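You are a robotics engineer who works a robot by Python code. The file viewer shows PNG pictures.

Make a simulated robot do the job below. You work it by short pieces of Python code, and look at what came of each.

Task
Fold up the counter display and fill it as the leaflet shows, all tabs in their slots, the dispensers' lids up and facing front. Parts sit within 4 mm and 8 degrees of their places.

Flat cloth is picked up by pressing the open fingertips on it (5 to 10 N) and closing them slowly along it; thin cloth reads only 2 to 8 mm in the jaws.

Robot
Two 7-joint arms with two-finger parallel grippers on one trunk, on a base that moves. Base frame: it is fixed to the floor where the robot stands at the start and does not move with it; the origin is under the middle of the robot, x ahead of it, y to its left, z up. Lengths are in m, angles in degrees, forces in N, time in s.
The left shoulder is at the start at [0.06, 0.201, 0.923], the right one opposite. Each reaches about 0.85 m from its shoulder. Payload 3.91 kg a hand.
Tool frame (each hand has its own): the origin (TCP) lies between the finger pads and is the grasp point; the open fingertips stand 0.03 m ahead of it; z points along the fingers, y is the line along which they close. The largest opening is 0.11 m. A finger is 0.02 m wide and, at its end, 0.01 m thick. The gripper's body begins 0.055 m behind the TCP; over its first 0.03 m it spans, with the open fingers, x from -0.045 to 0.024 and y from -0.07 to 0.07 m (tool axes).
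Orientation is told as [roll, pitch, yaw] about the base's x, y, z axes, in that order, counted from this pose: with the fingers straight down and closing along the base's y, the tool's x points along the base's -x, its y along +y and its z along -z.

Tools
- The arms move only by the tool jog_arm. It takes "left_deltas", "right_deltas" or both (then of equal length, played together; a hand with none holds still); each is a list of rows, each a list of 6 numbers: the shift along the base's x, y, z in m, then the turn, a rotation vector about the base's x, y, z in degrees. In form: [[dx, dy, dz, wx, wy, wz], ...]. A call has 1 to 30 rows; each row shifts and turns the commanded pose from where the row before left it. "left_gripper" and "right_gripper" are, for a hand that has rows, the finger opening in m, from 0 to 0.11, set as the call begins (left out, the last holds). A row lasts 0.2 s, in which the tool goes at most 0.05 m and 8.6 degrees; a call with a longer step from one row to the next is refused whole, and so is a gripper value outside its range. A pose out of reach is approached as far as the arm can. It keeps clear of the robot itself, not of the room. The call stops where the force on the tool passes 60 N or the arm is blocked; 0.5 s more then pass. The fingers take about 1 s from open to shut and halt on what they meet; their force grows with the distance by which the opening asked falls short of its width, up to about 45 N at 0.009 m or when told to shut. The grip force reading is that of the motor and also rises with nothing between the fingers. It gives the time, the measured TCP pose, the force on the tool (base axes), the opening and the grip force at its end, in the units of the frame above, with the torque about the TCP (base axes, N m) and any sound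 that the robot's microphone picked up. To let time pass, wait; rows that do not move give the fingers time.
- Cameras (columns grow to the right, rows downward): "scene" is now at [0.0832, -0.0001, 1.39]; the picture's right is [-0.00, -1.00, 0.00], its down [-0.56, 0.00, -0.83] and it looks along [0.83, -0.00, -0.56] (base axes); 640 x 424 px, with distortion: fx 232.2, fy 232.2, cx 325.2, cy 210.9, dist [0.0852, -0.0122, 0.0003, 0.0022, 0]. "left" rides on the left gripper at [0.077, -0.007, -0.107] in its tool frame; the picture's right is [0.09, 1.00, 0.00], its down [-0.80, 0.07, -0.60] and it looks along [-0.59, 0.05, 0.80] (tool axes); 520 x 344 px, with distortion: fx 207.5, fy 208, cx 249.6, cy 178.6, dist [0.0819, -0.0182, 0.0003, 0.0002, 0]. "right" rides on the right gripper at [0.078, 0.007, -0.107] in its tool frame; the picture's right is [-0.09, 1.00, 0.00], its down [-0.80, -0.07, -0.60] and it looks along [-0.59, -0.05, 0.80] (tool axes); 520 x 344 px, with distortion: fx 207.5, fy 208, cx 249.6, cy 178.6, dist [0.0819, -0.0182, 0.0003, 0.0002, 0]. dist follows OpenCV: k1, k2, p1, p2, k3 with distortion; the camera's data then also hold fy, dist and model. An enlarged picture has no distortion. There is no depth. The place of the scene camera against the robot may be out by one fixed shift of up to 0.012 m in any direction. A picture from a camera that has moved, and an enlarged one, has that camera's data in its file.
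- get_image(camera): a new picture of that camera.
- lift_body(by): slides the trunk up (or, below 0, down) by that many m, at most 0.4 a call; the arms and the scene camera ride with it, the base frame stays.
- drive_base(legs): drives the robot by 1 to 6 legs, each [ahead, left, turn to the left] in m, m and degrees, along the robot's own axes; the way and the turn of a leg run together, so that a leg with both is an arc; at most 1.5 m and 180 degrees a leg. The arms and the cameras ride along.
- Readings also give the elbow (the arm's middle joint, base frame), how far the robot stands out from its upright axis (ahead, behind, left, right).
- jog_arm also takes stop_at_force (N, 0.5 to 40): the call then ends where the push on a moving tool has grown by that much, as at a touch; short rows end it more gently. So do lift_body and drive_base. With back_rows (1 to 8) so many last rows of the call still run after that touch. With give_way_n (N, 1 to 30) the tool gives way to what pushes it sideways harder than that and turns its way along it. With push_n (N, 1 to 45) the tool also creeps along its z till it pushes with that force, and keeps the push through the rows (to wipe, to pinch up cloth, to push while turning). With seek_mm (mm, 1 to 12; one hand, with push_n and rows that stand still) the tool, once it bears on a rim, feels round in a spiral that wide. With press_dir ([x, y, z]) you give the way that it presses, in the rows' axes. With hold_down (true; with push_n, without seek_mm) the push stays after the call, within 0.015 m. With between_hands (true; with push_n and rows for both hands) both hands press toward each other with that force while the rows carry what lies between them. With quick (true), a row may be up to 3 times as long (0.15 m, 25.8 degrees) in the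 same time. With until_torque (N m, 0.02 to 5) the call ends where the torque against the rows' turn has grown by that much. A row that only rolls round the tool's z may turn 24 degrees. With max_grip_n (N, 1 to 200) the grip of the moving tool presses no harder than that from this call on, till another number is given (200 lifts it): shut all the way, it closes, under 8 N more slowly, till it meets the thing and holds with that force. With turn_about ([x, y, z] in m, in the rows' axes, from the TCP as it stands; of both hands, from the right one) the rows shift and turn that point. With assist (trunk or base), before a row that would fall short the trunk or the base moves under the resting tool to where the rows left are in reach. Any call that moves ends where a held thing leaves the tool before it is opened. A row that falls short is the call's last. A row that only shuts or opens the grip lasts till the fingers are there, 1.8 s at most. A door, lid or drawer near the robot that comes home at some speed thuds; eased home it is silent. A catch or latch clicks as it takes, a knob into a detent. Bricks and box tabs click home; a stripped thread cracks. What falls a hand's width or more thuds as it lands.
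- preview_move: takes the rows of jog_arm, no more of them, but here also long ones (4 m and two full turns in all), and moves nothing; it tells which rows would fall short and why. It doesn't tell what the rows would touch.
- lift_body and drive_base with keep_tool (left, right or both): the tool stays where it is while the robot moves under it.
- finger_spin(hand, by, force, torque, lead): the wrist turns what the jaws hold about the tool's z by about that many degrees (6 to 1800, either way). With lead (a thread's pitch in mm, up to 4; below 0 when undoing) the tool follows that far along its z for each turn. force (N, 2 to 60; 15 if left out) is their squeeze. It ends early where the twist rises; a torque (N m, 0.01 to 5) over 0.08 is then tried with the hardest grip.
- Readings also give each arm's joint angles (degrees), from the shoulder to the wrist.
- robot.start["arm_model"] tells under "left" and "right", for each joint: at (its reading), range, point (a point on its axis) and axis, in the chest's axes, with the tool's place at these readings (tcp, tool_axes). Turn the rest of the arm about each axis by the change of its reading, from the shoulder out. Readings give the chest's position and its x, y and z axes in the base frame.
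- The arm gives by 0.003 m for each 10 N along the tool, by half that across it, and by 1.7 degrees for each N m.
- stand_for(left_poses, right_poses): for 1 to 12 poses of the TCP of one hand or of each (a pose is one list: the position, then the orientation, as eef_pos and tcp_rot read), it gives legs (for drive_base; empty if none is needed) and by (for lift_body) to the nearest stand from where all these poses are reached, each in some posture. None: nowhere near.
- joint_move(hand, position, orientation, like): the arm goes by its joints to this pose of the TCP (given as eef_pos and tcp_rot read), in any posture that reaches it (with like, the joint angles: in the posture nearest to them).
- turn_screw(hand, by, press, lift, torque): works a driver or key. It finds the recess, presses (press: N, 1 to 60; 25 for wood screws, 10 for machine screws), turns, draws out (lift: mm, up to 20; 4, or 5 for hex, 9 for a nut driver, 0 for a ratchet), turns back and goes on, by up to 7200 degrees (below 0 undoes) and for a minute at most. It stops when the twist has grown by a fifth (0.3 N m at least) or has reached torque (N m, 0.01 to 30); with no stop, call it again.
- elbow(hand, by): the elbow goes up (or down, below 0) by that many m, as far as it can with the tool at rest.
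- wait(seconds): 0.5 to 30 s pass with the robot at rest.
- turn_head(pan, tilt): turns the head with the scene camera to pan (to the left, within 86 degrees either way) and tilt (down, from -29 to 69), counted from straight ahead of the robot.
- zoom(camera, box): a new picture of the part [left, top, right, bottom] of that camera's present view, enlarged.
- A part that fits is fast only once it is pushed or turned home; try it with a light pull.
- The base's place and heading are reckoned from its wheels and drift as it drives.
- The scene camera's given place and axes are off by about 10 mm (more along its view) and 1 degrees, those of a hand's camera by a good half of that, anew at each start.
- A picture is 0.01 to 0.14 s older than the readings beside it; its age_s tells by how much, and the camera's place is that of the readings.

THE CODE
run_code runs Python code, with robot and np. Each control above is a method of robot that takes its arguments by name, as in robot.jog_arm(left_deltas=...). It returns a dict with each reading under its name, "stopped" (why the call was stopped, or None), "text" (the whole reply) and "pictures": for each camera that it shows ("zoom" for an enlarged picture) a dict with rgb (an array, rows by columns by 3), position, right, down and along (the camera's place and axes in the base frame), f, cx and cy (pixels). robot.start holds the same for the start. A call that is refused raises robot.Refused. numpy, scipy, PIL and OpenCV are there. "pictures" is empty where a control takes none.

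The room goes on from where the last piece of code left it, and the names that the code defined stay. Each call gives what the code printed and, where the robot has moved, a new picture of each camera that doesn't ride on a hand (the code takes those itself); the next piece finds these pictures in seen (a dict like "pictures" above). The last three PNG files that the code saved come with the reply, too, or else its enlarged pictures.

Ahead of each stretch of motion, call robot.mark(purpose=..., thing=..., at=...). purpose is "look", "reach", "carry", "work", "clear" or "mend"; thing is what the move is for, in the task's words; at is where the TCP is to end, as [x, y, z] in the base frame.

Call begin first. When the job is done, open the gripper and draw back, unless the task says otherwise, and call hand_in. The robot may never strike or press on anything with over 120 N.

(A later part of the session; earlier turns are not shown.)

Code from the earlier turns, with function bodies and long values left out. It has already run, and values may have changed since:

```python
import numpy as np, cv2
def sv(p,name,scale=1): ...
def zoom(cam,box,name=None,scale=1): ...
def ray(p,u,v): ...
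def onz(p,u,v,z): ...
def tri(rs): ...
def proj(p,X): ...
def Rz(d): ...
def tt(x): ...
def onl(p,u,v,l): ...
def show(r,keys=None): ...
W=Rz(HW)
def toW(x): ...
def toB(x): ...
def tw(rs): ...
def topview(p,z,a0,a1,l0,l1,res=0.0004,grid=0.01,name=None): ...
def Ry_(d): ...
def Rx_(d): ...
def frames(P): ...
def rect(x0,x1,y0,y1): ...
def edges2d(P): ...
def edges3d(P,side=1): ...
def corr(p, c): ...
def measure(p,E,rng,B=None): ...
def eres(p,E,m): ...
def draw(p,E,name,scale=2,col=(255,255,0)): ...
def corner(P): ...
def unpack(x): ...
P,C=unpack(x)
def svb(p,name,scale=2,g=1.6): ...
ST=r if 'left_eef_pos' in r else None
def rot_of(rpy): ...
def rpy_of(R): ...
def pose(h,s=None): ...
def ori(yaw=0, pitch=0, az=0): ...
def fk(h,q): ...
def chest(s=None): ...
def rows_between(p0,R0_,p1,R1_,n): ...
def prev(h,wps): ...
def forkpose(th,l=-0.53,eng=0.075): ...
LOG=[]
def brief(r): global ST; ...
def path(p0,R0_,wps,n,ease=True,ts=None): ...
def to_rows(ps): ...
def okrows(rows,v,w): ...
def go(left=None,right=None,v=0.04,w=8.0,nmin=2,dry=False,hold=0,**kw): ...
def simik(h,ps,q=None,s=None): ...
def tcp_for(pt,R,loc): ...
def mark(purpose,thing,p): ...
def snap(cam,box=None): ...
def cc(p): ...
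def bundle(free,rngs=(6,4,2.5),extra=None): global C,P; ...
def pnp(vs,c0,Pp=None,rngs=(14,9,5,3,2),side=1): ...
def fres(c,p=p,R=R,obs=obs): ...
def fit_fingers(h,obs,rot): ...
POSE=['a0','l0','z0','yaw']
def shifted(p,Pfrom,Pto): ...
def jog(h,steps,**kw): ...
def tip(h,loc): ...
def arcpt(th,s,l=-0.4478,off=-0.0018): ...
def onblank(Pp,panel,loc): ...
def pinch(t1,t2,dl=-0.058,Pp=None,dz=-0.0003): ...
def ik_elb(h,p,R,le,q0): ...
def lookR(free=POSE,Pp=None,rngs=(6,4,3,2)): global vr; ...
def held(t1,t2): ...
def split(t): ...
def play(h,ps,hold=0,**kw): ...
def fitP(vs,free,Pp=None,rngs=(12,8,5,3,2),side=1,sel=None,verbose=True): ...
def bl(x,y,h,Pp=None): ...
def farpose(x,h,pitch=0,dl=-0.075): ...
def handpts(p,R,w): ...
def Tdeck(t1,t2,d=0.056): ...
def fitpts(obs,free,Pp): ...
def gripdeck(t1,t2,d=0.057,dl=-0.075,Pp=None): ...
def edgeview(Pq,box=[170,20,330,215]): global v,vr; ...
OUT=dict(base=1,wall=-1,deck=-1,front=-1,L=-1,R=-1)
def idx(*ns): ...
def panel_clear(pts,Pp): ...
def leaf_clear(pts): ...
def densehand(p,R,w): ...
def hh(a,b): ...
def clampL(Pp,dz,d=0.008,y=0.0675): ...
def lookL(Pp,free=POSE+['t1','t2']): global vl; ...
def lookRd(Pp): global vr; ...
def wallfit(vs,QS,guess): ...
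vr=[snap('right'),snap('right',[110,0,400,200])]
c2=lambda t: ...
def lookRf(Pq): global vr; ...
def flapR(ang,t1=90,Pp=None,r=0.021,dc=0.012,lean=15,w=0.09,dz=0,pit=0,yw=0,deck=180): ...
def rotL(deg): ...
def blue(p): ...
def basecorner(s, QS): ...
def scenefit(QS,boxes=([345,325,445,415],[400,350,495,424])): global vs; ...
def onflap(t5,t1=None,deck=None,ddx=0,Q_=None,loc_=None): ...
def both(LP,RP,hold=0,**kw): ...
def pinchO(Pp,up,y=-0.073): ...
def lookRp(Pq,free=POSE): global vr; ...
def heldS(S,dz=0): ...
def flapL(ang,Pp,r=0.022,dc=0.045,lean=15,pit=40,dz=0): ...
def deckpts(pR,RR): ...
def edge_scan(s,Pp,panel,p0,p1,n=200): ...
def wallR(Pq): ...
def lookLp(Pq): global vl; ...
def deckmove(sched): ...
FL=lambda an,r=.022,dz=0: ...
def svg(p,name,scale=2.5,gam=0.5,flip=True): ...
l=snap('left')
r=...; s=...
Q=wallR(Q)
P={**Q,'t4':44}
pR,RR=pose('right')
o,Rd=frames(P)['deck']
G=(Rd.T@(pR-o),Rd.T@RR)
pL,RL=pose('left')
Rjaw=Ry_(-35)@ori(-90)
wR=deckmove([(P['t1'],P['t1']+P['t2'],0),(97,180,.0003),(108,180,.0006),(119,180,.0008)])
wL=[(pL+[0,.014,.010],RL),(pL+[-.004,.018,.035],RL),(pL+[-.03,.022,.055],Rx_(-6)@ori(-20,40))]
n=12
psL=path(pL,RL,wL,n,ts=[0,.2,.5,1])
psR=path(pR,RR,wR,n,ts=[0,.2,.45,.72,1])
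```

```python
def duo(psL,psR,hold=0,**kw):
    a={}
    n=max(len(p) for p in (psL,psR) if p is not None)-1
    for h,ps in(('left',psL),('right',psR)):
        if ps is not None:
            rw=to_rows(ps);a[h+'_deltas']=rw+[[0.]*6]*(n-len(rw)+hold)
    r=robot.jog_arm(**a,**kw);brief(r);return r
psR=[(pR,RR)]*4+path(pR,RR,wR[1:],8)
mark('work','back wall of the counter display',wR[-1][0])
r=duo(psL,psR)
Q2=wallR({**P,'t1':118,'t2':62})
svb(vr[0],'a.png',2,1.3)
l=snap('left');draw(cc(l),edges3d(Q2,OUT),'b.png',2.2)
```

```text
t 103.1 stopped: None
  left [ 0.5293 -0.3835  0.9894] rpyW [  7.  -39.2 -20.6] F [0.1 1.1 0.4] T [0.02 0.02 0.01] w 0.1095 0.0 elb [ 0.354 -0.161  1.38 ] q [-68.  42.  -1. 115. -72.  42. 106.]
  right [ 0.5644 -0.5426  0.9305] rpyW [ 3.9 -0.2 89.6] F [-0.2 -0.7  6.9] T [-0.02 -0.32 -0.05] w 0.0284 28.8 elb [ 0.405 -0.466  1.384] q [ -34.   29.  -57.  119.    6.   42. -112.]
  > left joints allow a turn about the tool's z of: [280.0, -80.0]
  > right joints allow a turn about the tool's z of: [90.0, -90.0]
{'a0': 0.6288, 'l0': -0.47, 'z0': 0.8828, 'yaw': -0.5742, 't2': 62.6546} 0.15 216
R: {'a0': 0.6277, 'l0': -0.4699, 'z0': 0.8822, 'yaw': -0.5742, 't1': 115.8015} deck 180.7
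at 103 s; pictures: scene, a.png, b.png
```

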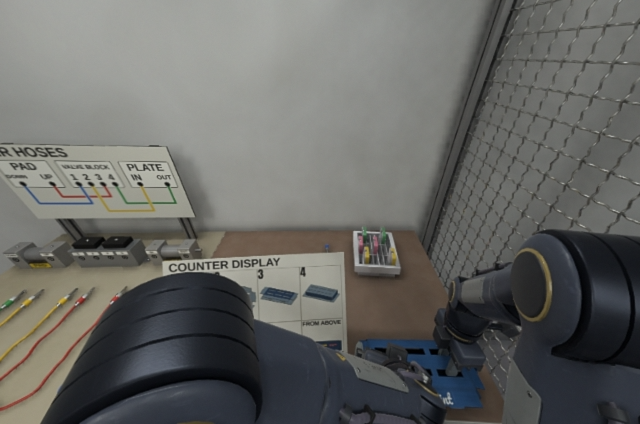

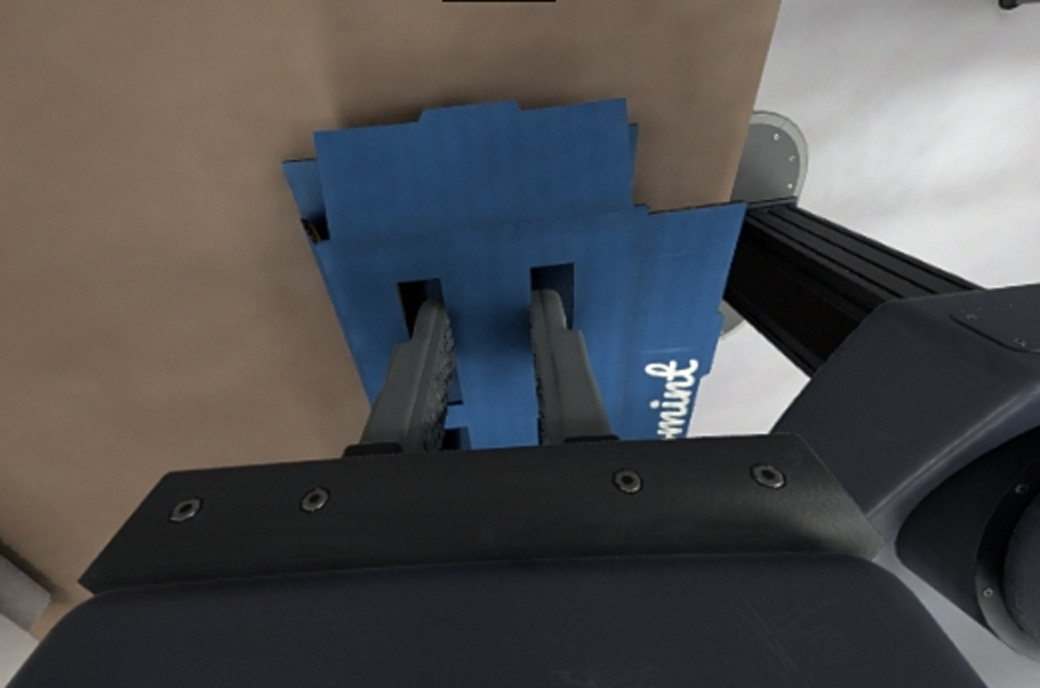

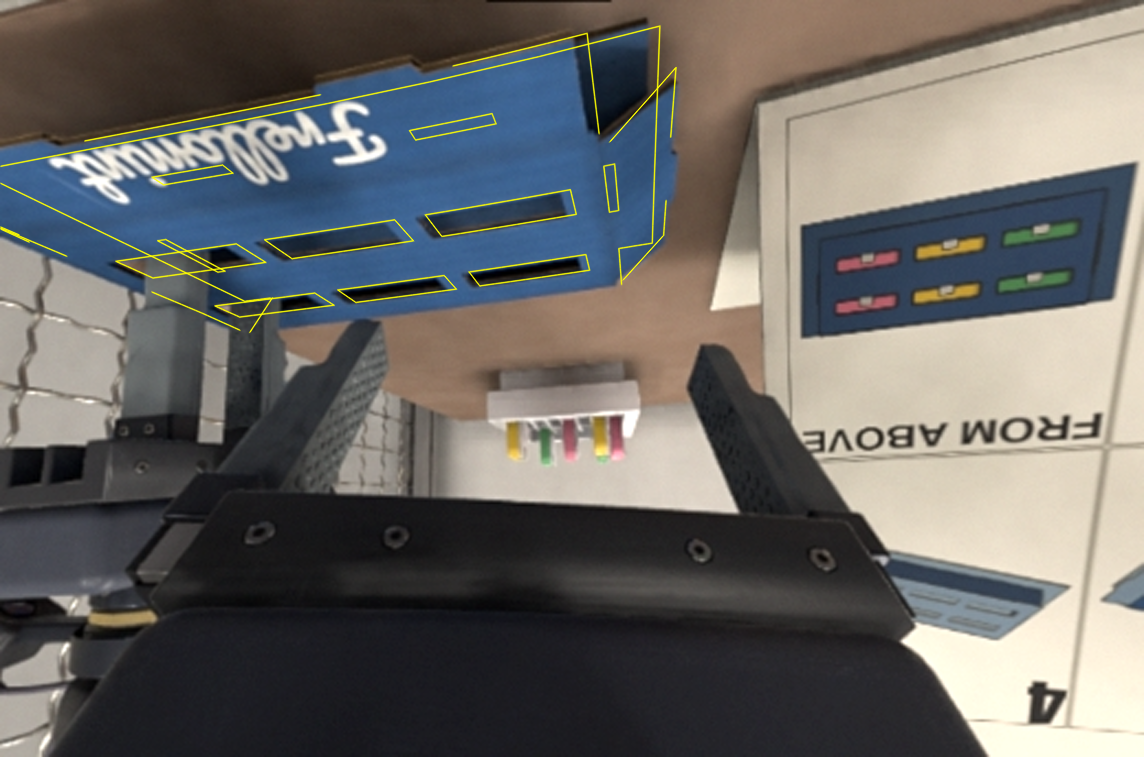

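```python
QL=lookLp({**Q2,'t1':119,'t2':61})
z=snap('left',[240,0,340,140]);draw(cc(z),edges3d(QL,OUT),'a.png',2.5);svb(z,'b.png',2.5,1.5)
z2=snap('right',[130,50,220,130]);draw(cc(z2),edges3d(Q2,OUT),'c.png',2)
print(z['rgb'].shape)
```

```text
{'a0': 0.6271, 'l0': -0.4695, 'z0': 0.8846, 'yaw': -0.6926} 0.25 331
(347, 520, 3)
at 103 s; pictures: a.png, b.png, c.png
```

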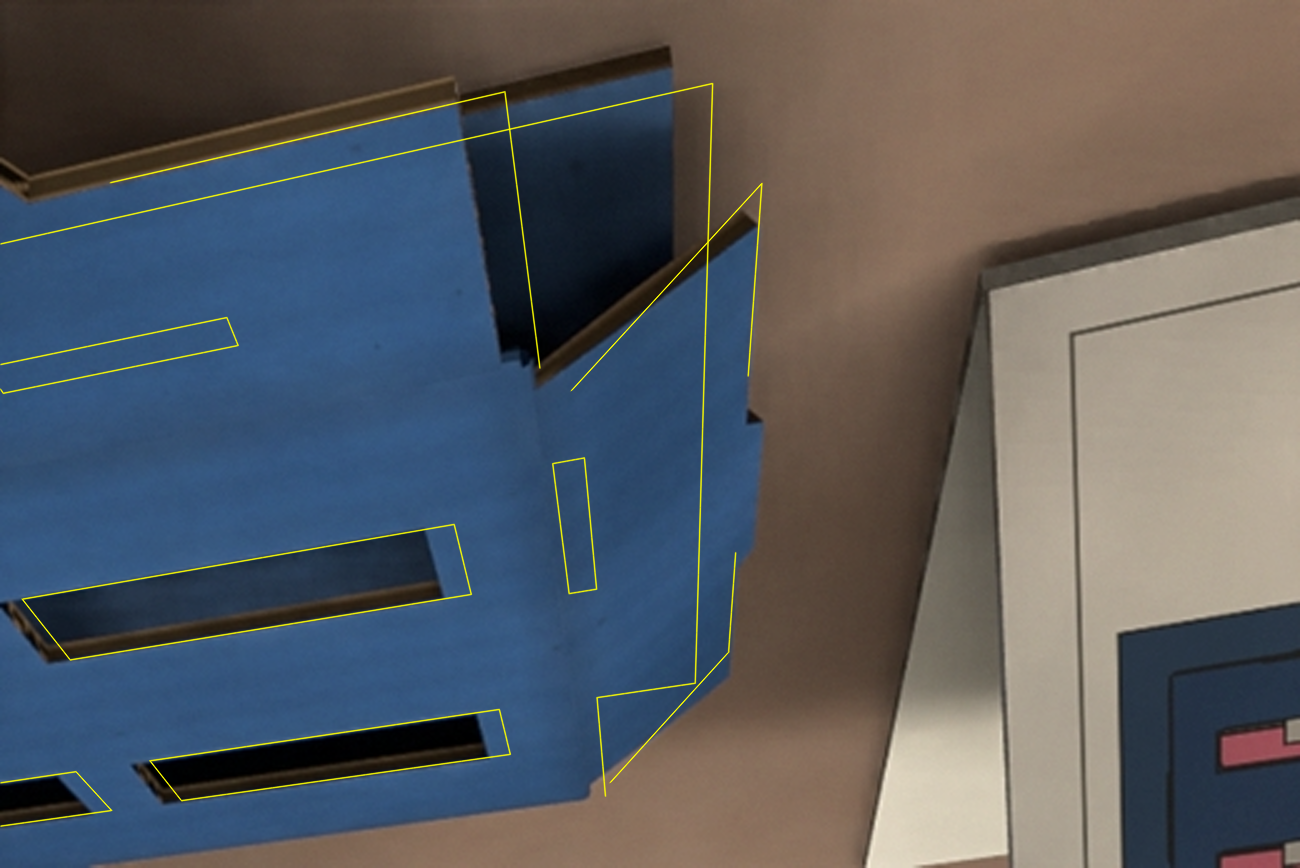

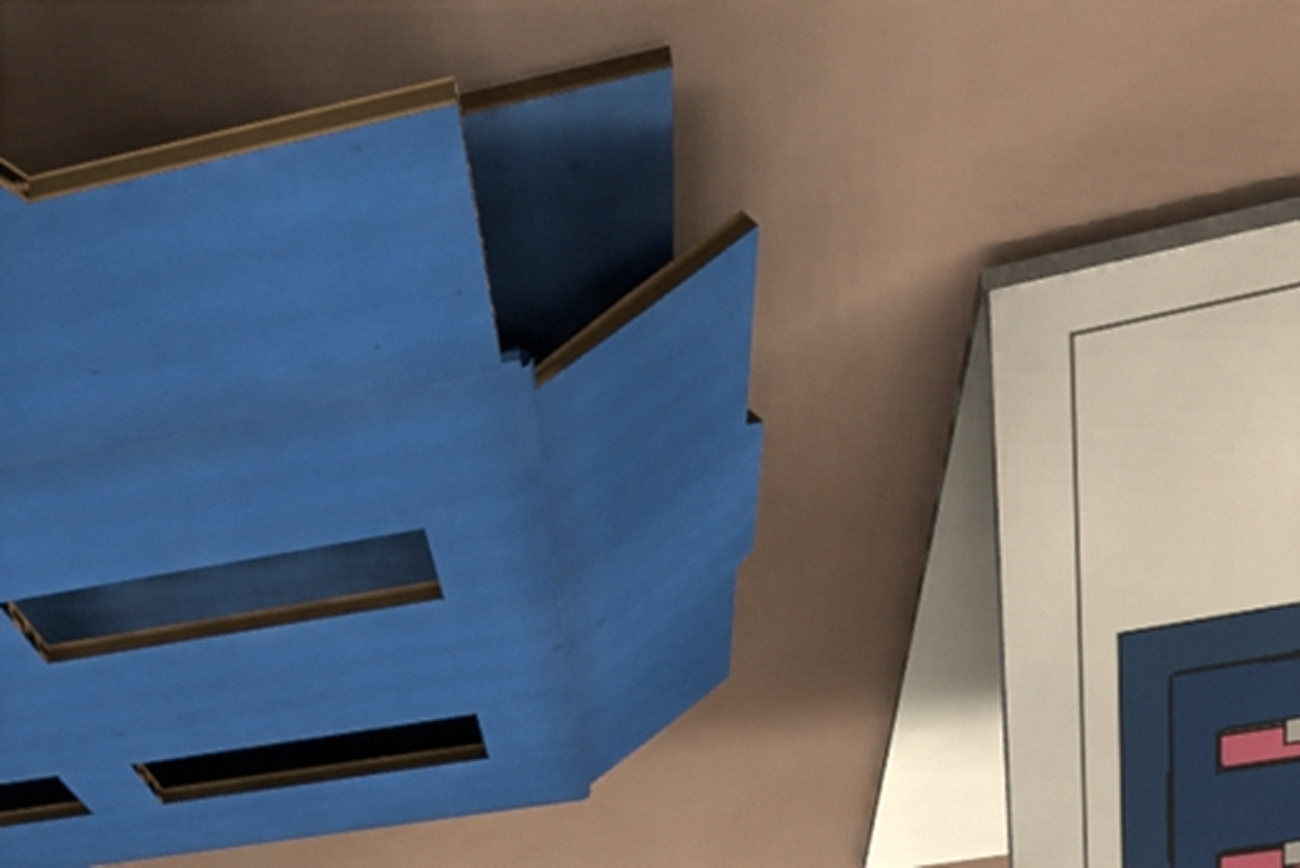

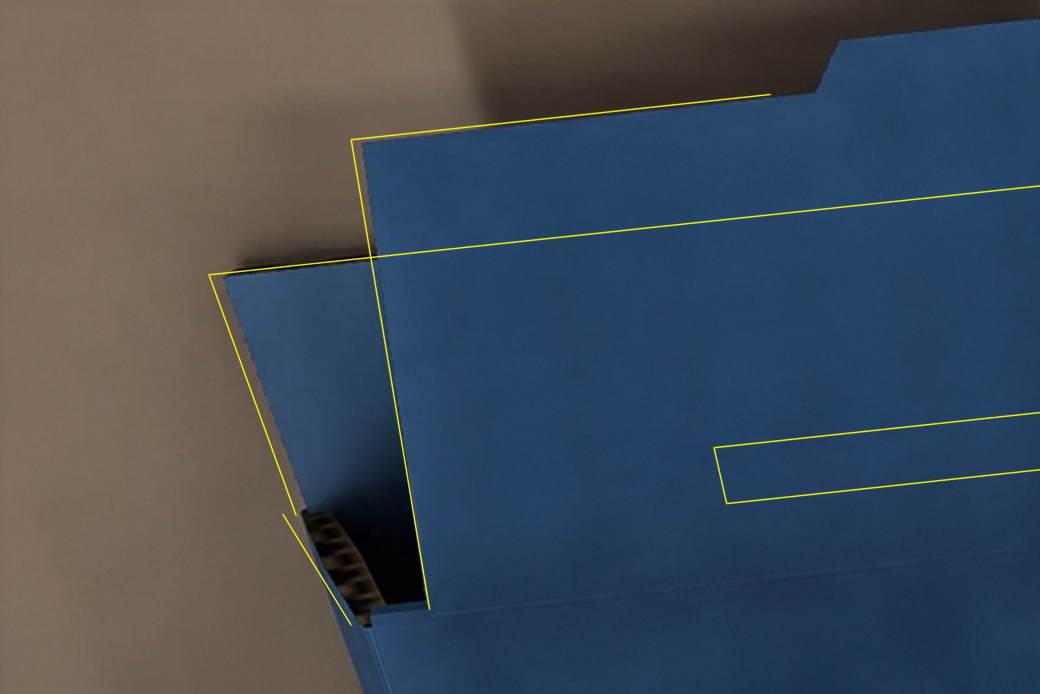

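```python
h=.0015;y1=P['hp']+P['HWd']/2;y0=P['hp']-P['HWd']/2;hd=P['HD']/2
obs=[(z,2.5,'deck',[P['h2']+hd,y1,-h],[425,530]),(z,2.5,'deck',[P['h2']-hd,y1,-h],[442,598]),(z,2.5,'deck',[P['h2']-hd,y0,-h],[47,661]),
(z,2.5,'deck',[P['h1']+hd,y1,-h],[477,714]),(z,2.5,'deck',[P['h1']-hd,y1,-h],[488,757]),(z,2.5,'deck',[P['h1']-hd,y0,-h],[162,803]),(z,2.5,'deck',[P['h1']+hd,y0,-h],[132,765]),
(z,2.5,'front',[P['FH'],P['FW']/2,-h],[457,106]),
(z,2.5,'L',[P['SD']/2,P['FH'],-h],[757,226]),(z,2.5,'L',[-P['SD']/2,P['FH'],-h],[729,677]),(z,2.5,'L',[P['SD']/2,P['FH'],h],[744,211]),
(z,2.5,'base',[-P['BD'],P['BW']/2,h],[672,68]),(z,2.5,'base',[-P['BD'],P['BW']/2,-h],[669,46])]
QL=fitpts(obs,POSE+['t1','t2','t3','t4'],Q2);print(QL['t1']+QL['t2'])
print(C)
```

```text
{'a0': np.float64(0.6264), 'l0': np.float64(-0.4733), 'z0': np.float64(0.8826), 'yaw': np.float64(-0.5913), 't1': np.float64(114.12), 't2': np.float64(66.0901), 't3': np.float64(0.4177), 't4': np.float64(32.6204)} [-1.4  0.1  1.   1.   2.1  2.7 -2.1 -1.5 -0.6 -0.   1.2 -0.1 -1.2 -1.5
  0.9 -0.1  3.1 -0.3 -0.4  1.4 -2.1 -1.4 -0.7  0.6 -0.5 -0.5]
180.21012375584837
{'scene': array([ 0.0028,  0.0022, -0.0105, -0.1066, -0.0952,  0.6551]), 'right': array([ 0.0029, -0.0019, -0.0001,  0.57  , -0.055 , -0.025 ]), 'left': array([ 0.0001, -0.0066, -0.0093, -0.63  ,  0.18  ,  0.42  ]), 's0': array([-0.0059, -0.0044, -0.0132, -0.0927,  0.4161,  1.0449])}
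at 103 s; pictures: none, as the robot has not moved
```

```python
P={**Q2,'t4':32.6,'t1':115.2,'t2':65.3}
pR,RR=pose('right');o,Rd=frames(P)['deck'];G=(Rd.T@(pR-o),Rd.T@RR)
PN={**P,'a0':.632,'l0':-.448,'yaw':0,'t1':90,'t2':86.5}
wR1=deckmove([(126,180,0)])
wR2=[heldS({**P,'t1':105,'t2':74},.004),heldS(PN,.0025)]
for w in wR1+wR2: print(w[0].round(4),rpy_of(w[1]).round(1))
Rj=ori(-90,35);UC=[0,.0105,.03]
def flapF(ang,r,Pp,y=.055,dz=0,R=Rj):
    x,_=onblank({**Pp,'t3':ang},'front',[r,y,-.0015]);return tcp_for(x+[0,0,dz],R,UC),R
pL,RL=pose('left')
wL=[flapF(0,.012,PN,dz=.028)];print(wL[0][0])
n=13
psL=path(pL,RL,wL,n);psR=path(pR,RR,wR1,4)+[wR1[0]]+path(*wR1[0],wR2,8)[1:]
for i,((a,Ra),(b,Rb)) in enumerate(zip(psL,psR)):
    A=densehand(a,Ra,np.clip(.11-(i-2)*.02,.002,.11));print(a.round(3),'hh',hh(A,densehand(b,Rb,.0284)),'leaf',leaf_clear(A),'deck',hh(A,deckpts(b,Rb)))
fol=[flapF(35,.0146,PN),flapF(70,.017,PN),flapF(110,.0165,PN)]
print(robot.preview_move(left_deltas=to_rows(psL+fol),right_deltas=to_rows(psR)+[[0.]*6]*3)['text'])
for o_ in simik('left',psL+fol)[::2]: print(o_[0].round(0),o_[1].round(3),o_[2].round(3),round(o_[3],4))
```

```text
[ 0.5594 -0.5425  0.9279] [ 4.4 -0.2 89.6]
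[ 0.5702 -0.5426  0.9377] [ 5.4 -0.2 89.6]
[ 0.5845 -0.5213  0.9394] [ 7.9 -0.2 90.2]
[ 0.4943 -0.393   0.9674]
[ 0.529 -0.383  0.989] hh 0.047 leaf 0.0315 deck 0.045
[ 0.529 -0.384  0.989] hh 0.048 leaf 0.0318 deck 0.044
[ 0.527 -0.384  0.988] hh 0.051 leaf 0.0326 deck 0.042
[ 0.524 -0.385  0.986] hh 0.061 leaf 0.0421 deck 0.039
[ 0.521 -0.386  0.984] hh 0.072 leaf 0.053 deck 0.036
[ 0.517 -0.387  0.982] hh 0.078 leaf 0.0639 deck 0.035
[ 0.514 -0.388  0.98 ] hh 0.082 leaf 0.0743 deck 0.033
[ 0.51  -0.389  0.977] hh 0.085 leaf 0.0835 deck 0.03
[ 0.506 -0.39   0.975] hh 0.087 leaf 0.0879 deck 0.025
[ 0.503 -0.391  0.973] hh 0.089 leaf 0.0899 deck 0.022
[ 0.499 -0.392  0.97 ] hh 0.084 leaf 0.092 deck 0.019
[ 0.497 -0.392  0.969] hh 0.078 leaf 0.0938 deck 0.016
[ 0.495 -0.393  0.968] hh 0.074 leaf 0.095 deck 0.015
[ 0.494 -0.393  0.967] hh 0.073 leaf 0.0954 deck 0.014
left hand would fall short: row 12 (row 12: the arm would meet the other arm; short by 0.002 m and 4.0 degrees; another posture of the arm reaches the last pose; with assist the robot looks for a place from which the rows are in reach)
[-68.  42.  -1. 115. -72.  42. 106.] [ 0.351 -0.161  1.381] [ 0.4   -0.362  1.147] 0.0
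[-68.  42.  -0. 115. -71.  42. 101.] [ 0.353 -0.161  1.38 ] [ 0.399 -0.363  1.147] 0.0
[-66.  43.   2. 115. -70.  44.  87.] [ 0.359 -0.162  1.378] [ 0.396 -0.367  1.146] 0.0
[-65.  44.   5. 114. -69.  46.  72.] [ 0.366 -0.165  1.375] [ 0.392 -0.373  1.144] 0.0
[-64.  45.   8. 113. -68.  49.  57.] [ 0.372 -0.169  1.371] [ 0.387 -0.38   1.142] 0.0
[-63.  47.  10. 112. -67.  52.  42.] [ 0.378 -0.175  1.367] [ 0.382 -0.388  1.138] 0.0
[-63.  48.  12. 111. -67.  54.  33.] [ 0.381 -0.18   1.364] [ 0.377 -0.392  1.136] 0.0
[-64.  53.  10. 112. -72.  50.  39.] [ 0.385 -0.206  1.348] [ 0.375 -0.393  1.099] 0.0
[-62.  55.   8. 111. -74.  49.  39.] [ 0.394 -0.21   1.342] [ 0.392 -0.393  1.089] 0.0
at 103 s; pictures: scene
```

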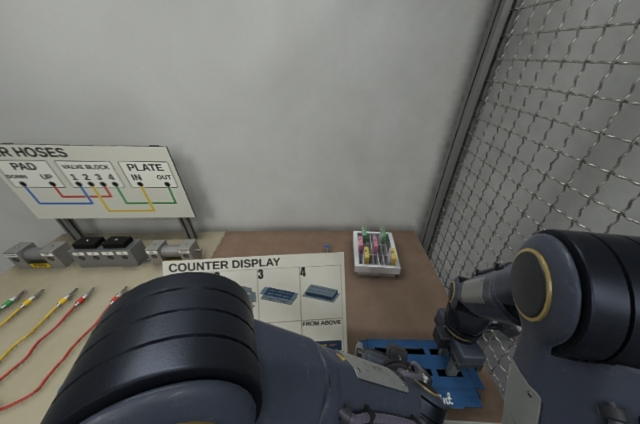

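```python
for a0,lean,y in((.632,15,.055),(.64,10,.06),(.64,15,.06),(.64,20,.06)):
    PN={**P,'a0':a0,'l0':-.448,'yaw':0,'t1':90,'t2':86.5}
    wR2=[heldS({**P,'t1':105,'t2':74},.004),heldS(PN,.0025)]
    Rf=Rx_(-lean)@ori(-90,35)
    wL=[flapF(0,.012,PN,y,.028,Rf)]
    psL=path(pL,RL,wL,13);psR=path(pR,RR,wR1,4)+[wR1[0]]+path(*wR1[0],wR2,8)[1:]
    fol=[flapF(35,.0146,PN,y,0,Rf),flapF(70,.017,PN,y,0,Rf),flapF(110,.0165,PN,y,0,Rf)]
    print(a0,lean,y,np.linalg.norm(np.array(to_rows(psL))[:,3:],axis=1).max(),robot.preview_move(left_deltas=to_rows(psL+fol),right_deltas=to_rows(psR)+[[0.]*6]*3)['text'])
```

```text
0.632 15 0.055 6.667790533740606 every row is in reach
0.64 10 0.06 6.955240787753374 every row is in reach
0.64 15 0.06 6.667790533740606 every row is in reach
0.64 20 0.06 6.405186797020364 every row is in reach
at 103 s; pictures: scene
```

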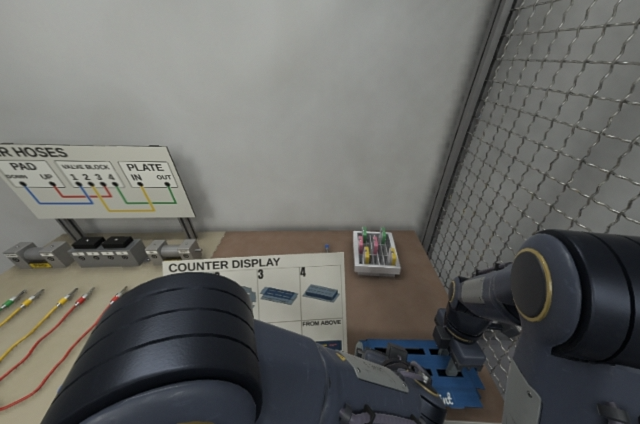

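```python
def jawL(Pp,gap,depth,pit=38,d=.042,lean=0):
    x,Rd=onblank(Pp,'deck',[d,Pp['DW']/2+.0015+gap,0]);R=Rz(Pp['yaw'])@Rx_(-lean)@ori(-90,pit)
    return tcp_for(x-[0,0,depth],R,[-.01,-.0105,.03]),R
def jawR(Pp,gap,depth,pit=0,d=.05,lean=0):
    x,Rd=onblank(Pp,'deck',[d,-Pp['DW']/2-.0015-gap,0]);R=Rz(Pp['yaw'])@Rx_(lean)@ori(90,pit)
    return tcp_for(x-[0,0,depth],R,[-.01,0,.03]),R
for a0,l0 in((.632,-.448),(.636,-.450),(.64,-.452)):
    PN={**P,'a0':a0,'l0':l0,'yaw':0,'t1':90,'t2':88}
    for pit in(35,40,45):
        print(a0,l0,pit,[leaf_clear(densehand(*jawL(PN,g,dp,pit,.055),.0025)) for g,dp in((.008,-.015),(.008,.018),(0,.024))])
    print('  fence',[densehand(*jawR(PN,g,dp),.034)[:,1].min().round(3) for g,dp in((.008,-.015),(.008,.018),(0,.024))])
zs=snap('scene',[400,240,520,400]);svb(zs,'a.png',2.2,1.5)
```

```text
0.632 -0.448 35 [0.0066, 0.0059, 0.0123]
0.632 -0.448 40 [0.0066, 0.0059, 0.0137]
0.632 -0.448 45 [0.0065, 0.0058, 0.0136]
  fence [np.float64(-0.677), np.float64(-0.677), np.float64(-0.669)]
0.636 -0.45 35 [0.0086, 0.008, 0.0096]
0.636 -0.45 40 [0.0086, 0.0079, 0.0158]
0.636 -0.45 45 [0.0086, 0.0079, 0.0157]
  fence [np.float64(-0.679), np.float64(-0.679), np.float64(-0.671)]
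0.64 -0.452 35 [0.0108, 0.0077, 0.0082]
0.64 -0.452 40 [0.0108, 0.01, 0.0158]
0.64 -0.452 45 [0.0107, 0.0099, 0.0178]
  fence [np.float64(-0.681), np.float64(-0.681), np.float64(-0.673)]
at 103 s; pictures: a.png
```

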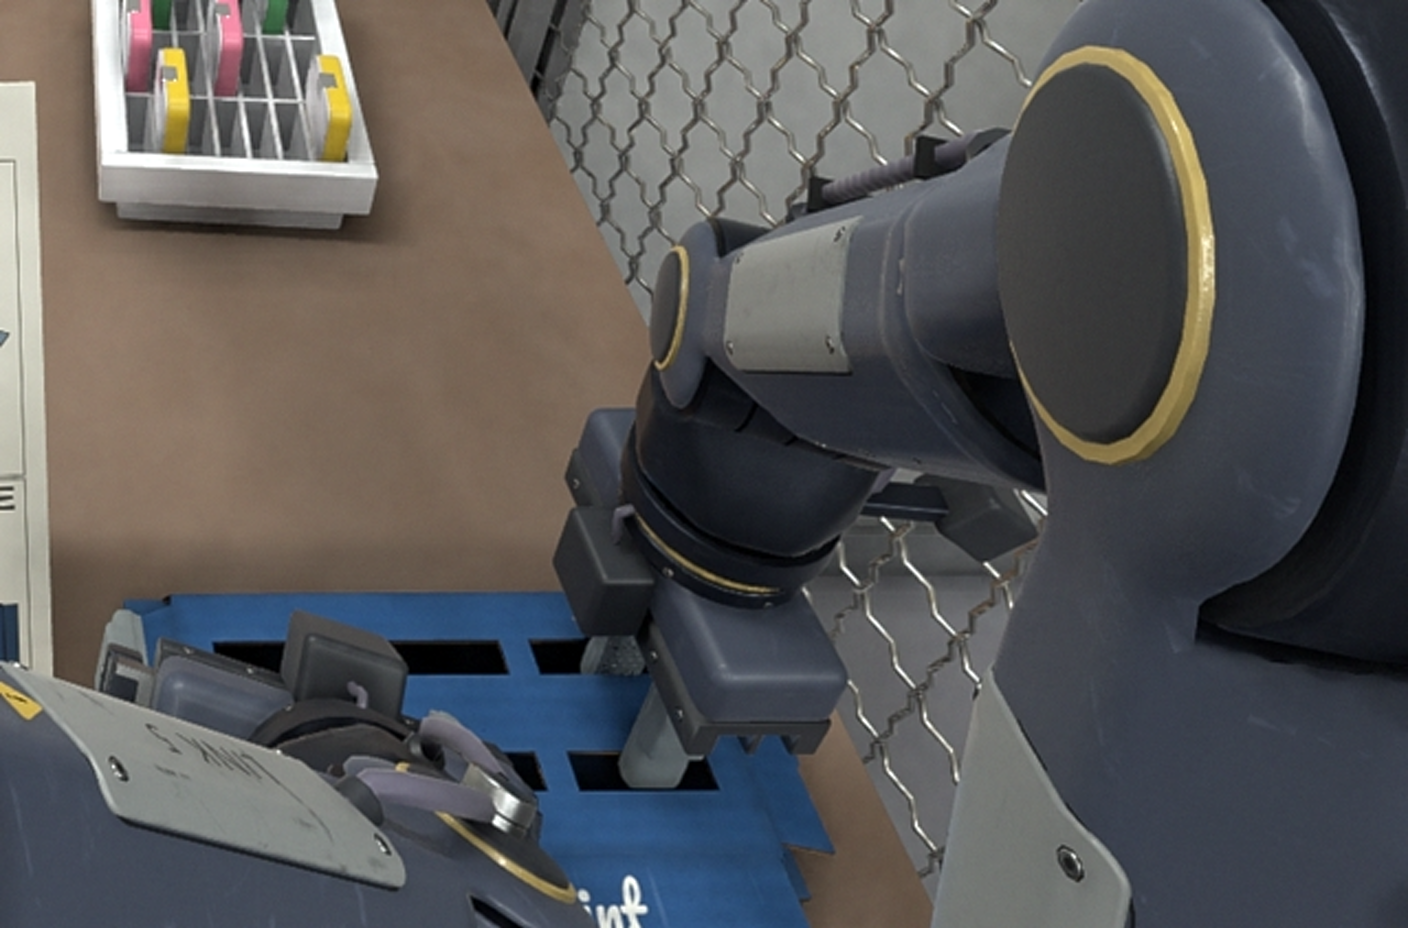

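```python
PN={**P,'a0':.636,'l0':-.451,'yaw':0,'t1':90,'t2':86.5}
wR2=[heldS({**P,'t1':105,'t2':74},.004),heldS(PN,.0025)]
Rf=Rx_(-14)@ori(-90,35)
wL=[flapF(0,.012,PN,.055,.030,Rf)]
psL=path(pL,RL,wL,13);psR=path(pR,RR,wR1,4)+[wR1[0]]+path(*wR1[0],wR2,8)[1:]
mark('work','back wall of the counter display',wR2[-1][0])
r=duo(psL,psR,left_gripper=0.0)
Q=wallR(PN)
svb(vr[0],'a.png',2,1.3)
l=snap('left');draw(cc(l),edges3d(Q,OUT),'b.png',2.2)
```

```text
t 106.1 stopped: None
  left [ 0.4977 -0.3905  0.9689] rpyW [ 34.8 -13.9 -90.1] F [-0.4 -0.3 -1.3] T [0.02 0.03 0.  ] w 0.0 33.3 elb [ 0.364 -0.157  1.38 ] q [-65.  43.   6. 120. -79.  39.  50.]
  right [ 0.5894 -0.5246  0.9375] rpyW [ 8.5 -0.1 90.2] F [ 0.6 -0.6  0.3] T [0.01 0.01 0.  ] w 0.0284 29.2 elb [ 0.425 -0.449  1.377] q [ -34.   34.  -54.  112.    7.   50. -108.]
  > left joints allow a turn about the tool's z of: [220.0, -140.0]
  > right joints allow a turn about the tool's z of: [90.0, -90.0]
{'a0': 0.6359, 'l0': -0.4504, 'z0': 0.8833, 'yaw': -0.0204, 't2': 86.7979} 0.17 189
R: {'a0': 0.6371, 'l0': -0.4504, 'z0': 0.8834, 'yaw': -0.0204, 't1': 92.1187} deck 176.8
at 106 s; pictures: scene, a.png, b.png
```

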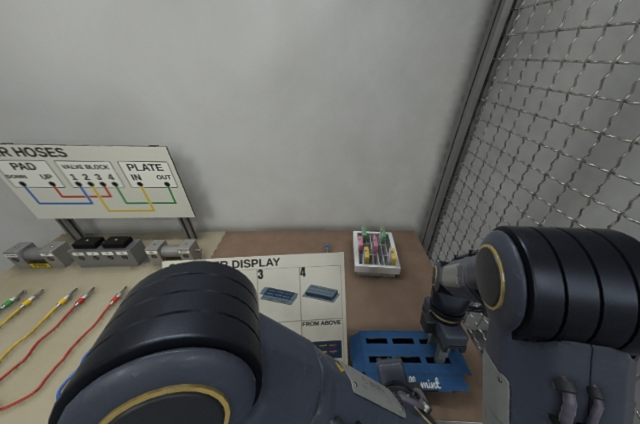

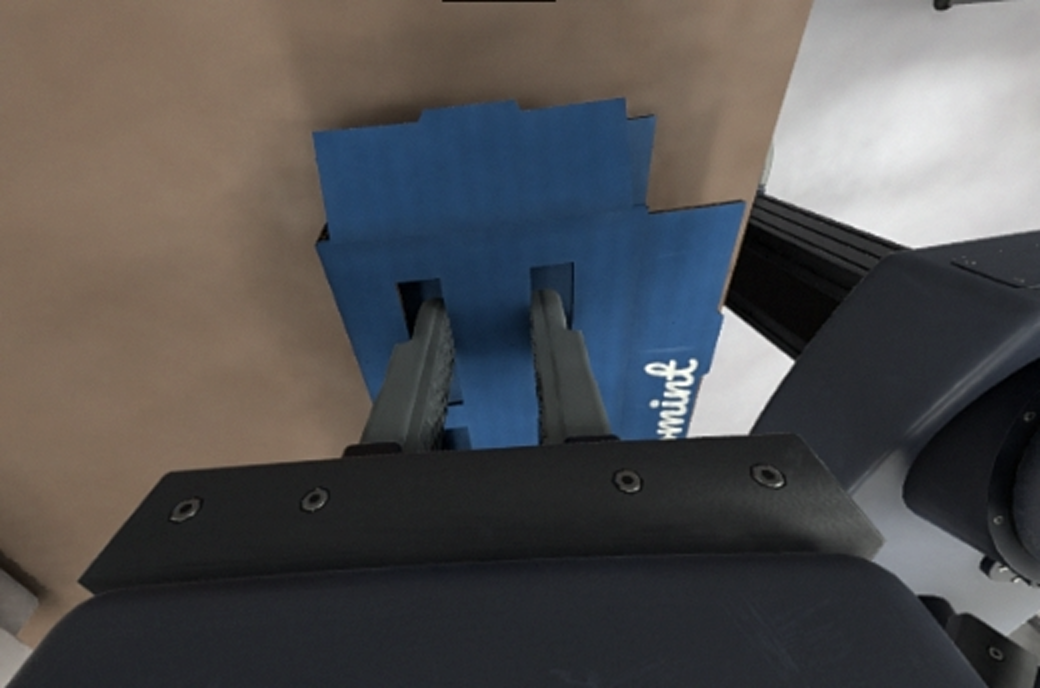

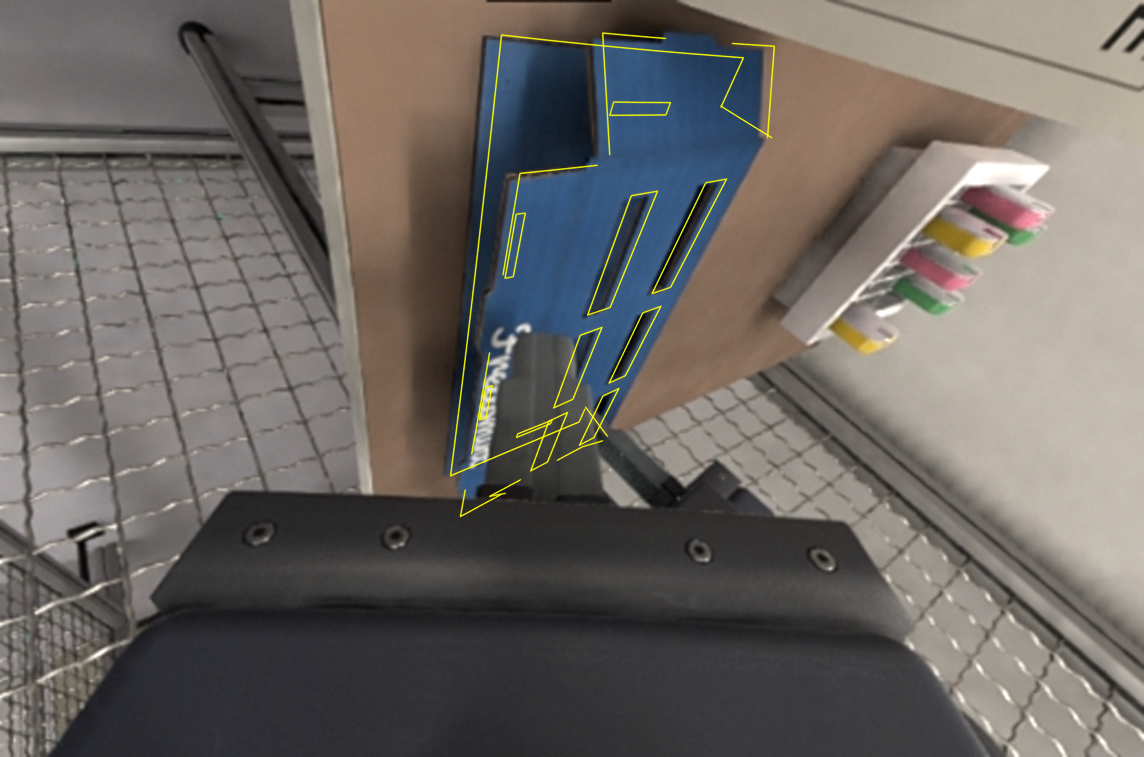

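```python
vl=[snap('left'),snap('left',[200,5,370,160])]
QL=fitP([cc(p) for p in vl],POSE,{**Q,'a0':Q['a0']-.003},rngs=(8,6,4,3,2),side=OUT,sel=idx('deck','L','front'))
QL=fitP([cc(p) for p in vl],POSE+['t1','t2','t4'],QL,rngs=(8,6,4,3,2),side=OUT,sel=idx('deck','L','front')+[0,1]);print(QL['t1']+QL['t2'])
def fingerE(h):
    p,R=pose(h);w=ST[h+'_gripper_width'];E=[]
    for s in(1,-1):
        for x in(.01,-.01):
            pts=[[x,s*w/2,-.03],[x,s*w/2,.03],[x,s*(w/2+.01),.03],[x,s*(w/2+.01),.011],[x,s*(w/2+.015),.011],[x,s*(w/2+.015),-.03]]
            E+=[[a,b] for a,b in zip(pts[:-1],pts[1:])]
    return (p+np.array(E)@R.T)@W.T
draw(cc(vl[1]),edges3d(QL,OUT),'a.png',2.5)
z=snap('left',[190,135,310,235]);draw(cc(z),fingerE('left'),'b.png',2.2)
```

```text
{'a0': 0.6361, 'l0': -0.4519, 'z0': 0.8822, 'yaw': 0.4009} 0.26 288
{'a0': 0.6331, 'l0': -0.4515, 'z0': 0.8828, 'yaw': 0.0694, 't1': 90.6423, 't2': 85.4568, 't4': 33.7909} 0.2 348
176.0990996381506
at 106 s; pictures: a.png, b.png
```

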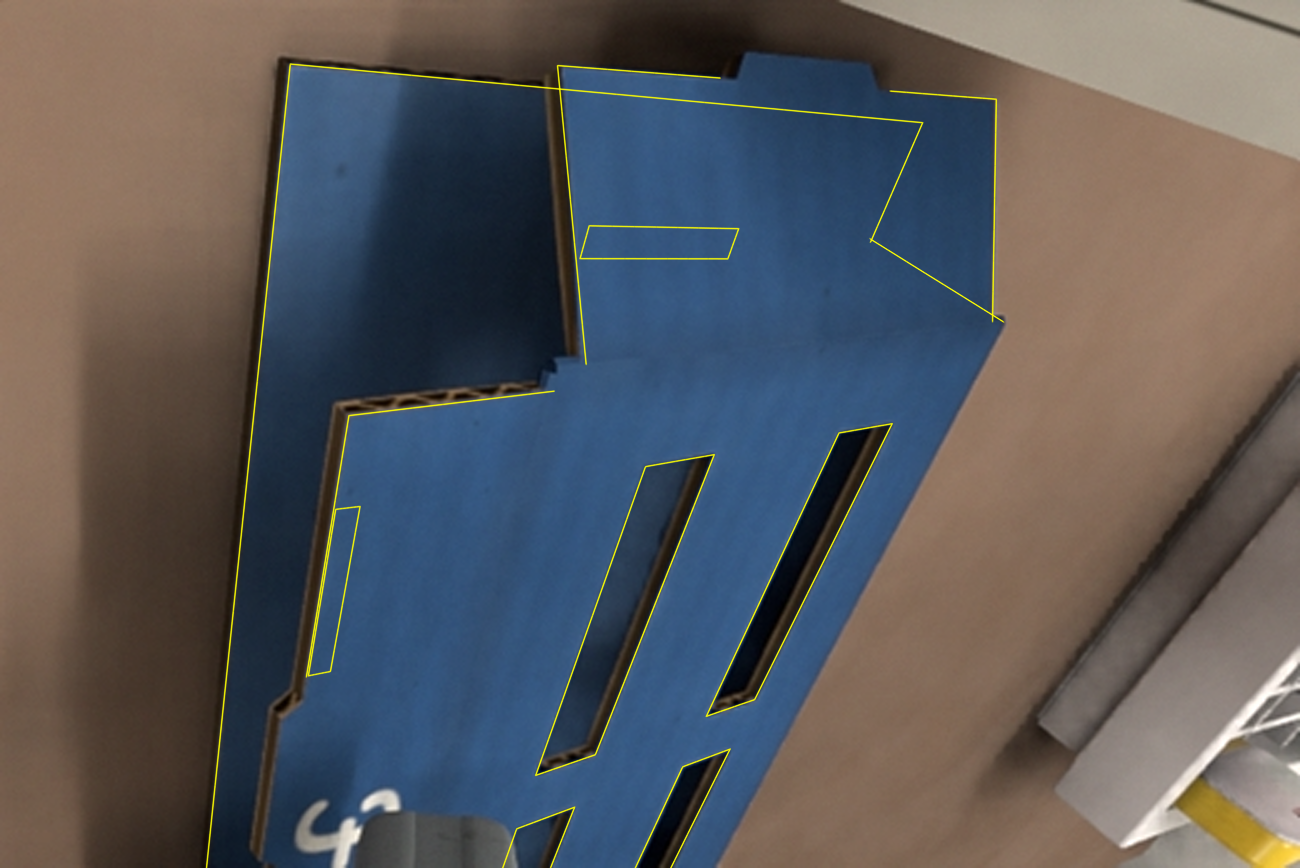

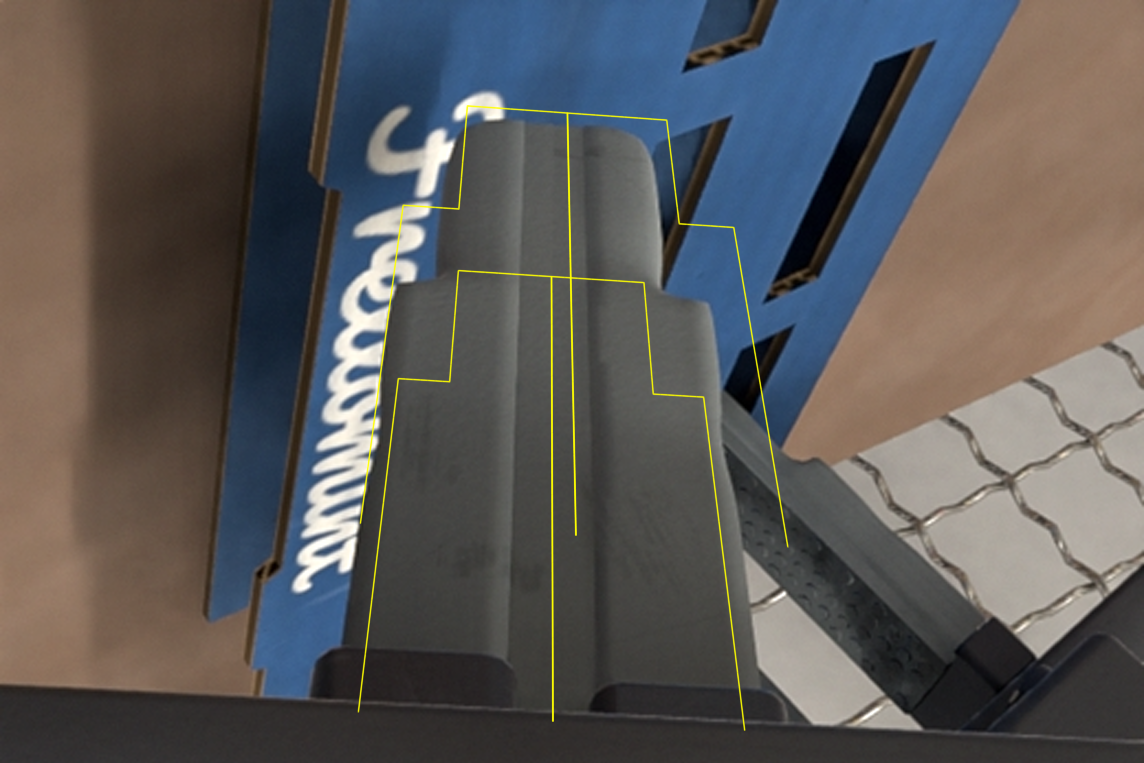

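```python
P={**Q,'t4':33.5}
pR,RR=pose('right');o,Rd=frames(P)['deck'];G=(Rd.T@(pR-o),Rd.T@RR)
PF={**QL,'a0':QL['a0']+.001,'t2':QL['t2']-1}
UC=[0,.0095,.029]
pL,RL=pose('left')
wL=[flapF(a,r_,PF,.055,0,Rf) for a,r_ in((35,.014),(55,.016),(75,.017),(95,.017),(115,.017))]
psL=path(pL,RL,wL,12,ts=[0,.42,.56,.7,.85,1]);psR=path(pR,RR,deckmove([(P['t1'],P['t1']+P['t2']-1.2,0)]),4)
for a,Ra in psL[3::2]:
    A=densehand(a,Ra,0);print(a.round(4),leaf_clear(A),A[:,2].min().round(4),hh(A,densehand(pR,RR,.0284)))
o=robot.preview_move(left_deltas=to_rows(psL));print(o['text'])
if 'every row' in o['text']:
    mark('work','front flap',wL[-1][0])
    r=duo(psL,psR,stop_at_force=12)
    Q=fitP([cc(snap('right')),cc(snap('right',[170,110,330,220]))],POSE+['t2'],P,rngs=(8,6,4,3,2),side=OUT,sel=idx('deck'));print(Q['t1']+Q['t2'])
    svb(snap('right'),'a.png',2,1.3)
    l=snap('left');draw(cc(l),edges3d({**PF,'t3':115},OUT),'b.png',2.2)
```

```text
[ 0.4969 -0.3915  0.9516] 0.0931 0.9198 0.091
[ 0.4966 -0.3922  0.9353] 0.0904 0.9035 0.089
[ 0.4993 -0.3922  0.9263] 0.0861 0.8945 0.088
[ 0.5074 -0.3922  0.9224] 0.0787 0.8906 0.085
[ 0.5132 -0.3922  0.9228] 0.0748 0.8909 0.083
every row is in reach
t 109.4 stopped: None
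  left [ 0.5143 -0.3922  0.922 ] rpyW [ 35.4 -14.4 -90. ] F [ 0.1  0.6 -0.3] T [-0.01 -0.02  0.03] w 0.0 33.9 elb [ 0.38  -0.195  1.356] q [-65.  50.   2. 120. -92.  35.  63.]
  right [ 0.5893 -0.523   0.9413] rpyW [10.7  0.  90.5] F [ 0.8 -0.7  7.7] T [-0.03  0.5  -0.04] w 0.018 28.5 elb [ 0.427 -0.446  1.371] q [ -34.   35.  -53.  110.    6.   53. -108.]
  > left joints allow a turn about the tool's z of: [230.0, -110.0]
  > right joints allow a turn about the tool's z of: [110.0, -90.0]
{'a0': 0.6344, 'l0': -0.4614, 'z0': 0.9397, 'yaw': 1.6669, 't2': 112.3824} 0.31 44
204.5011544377026
at 109 s; pictures: scene, a.png, b.png
```

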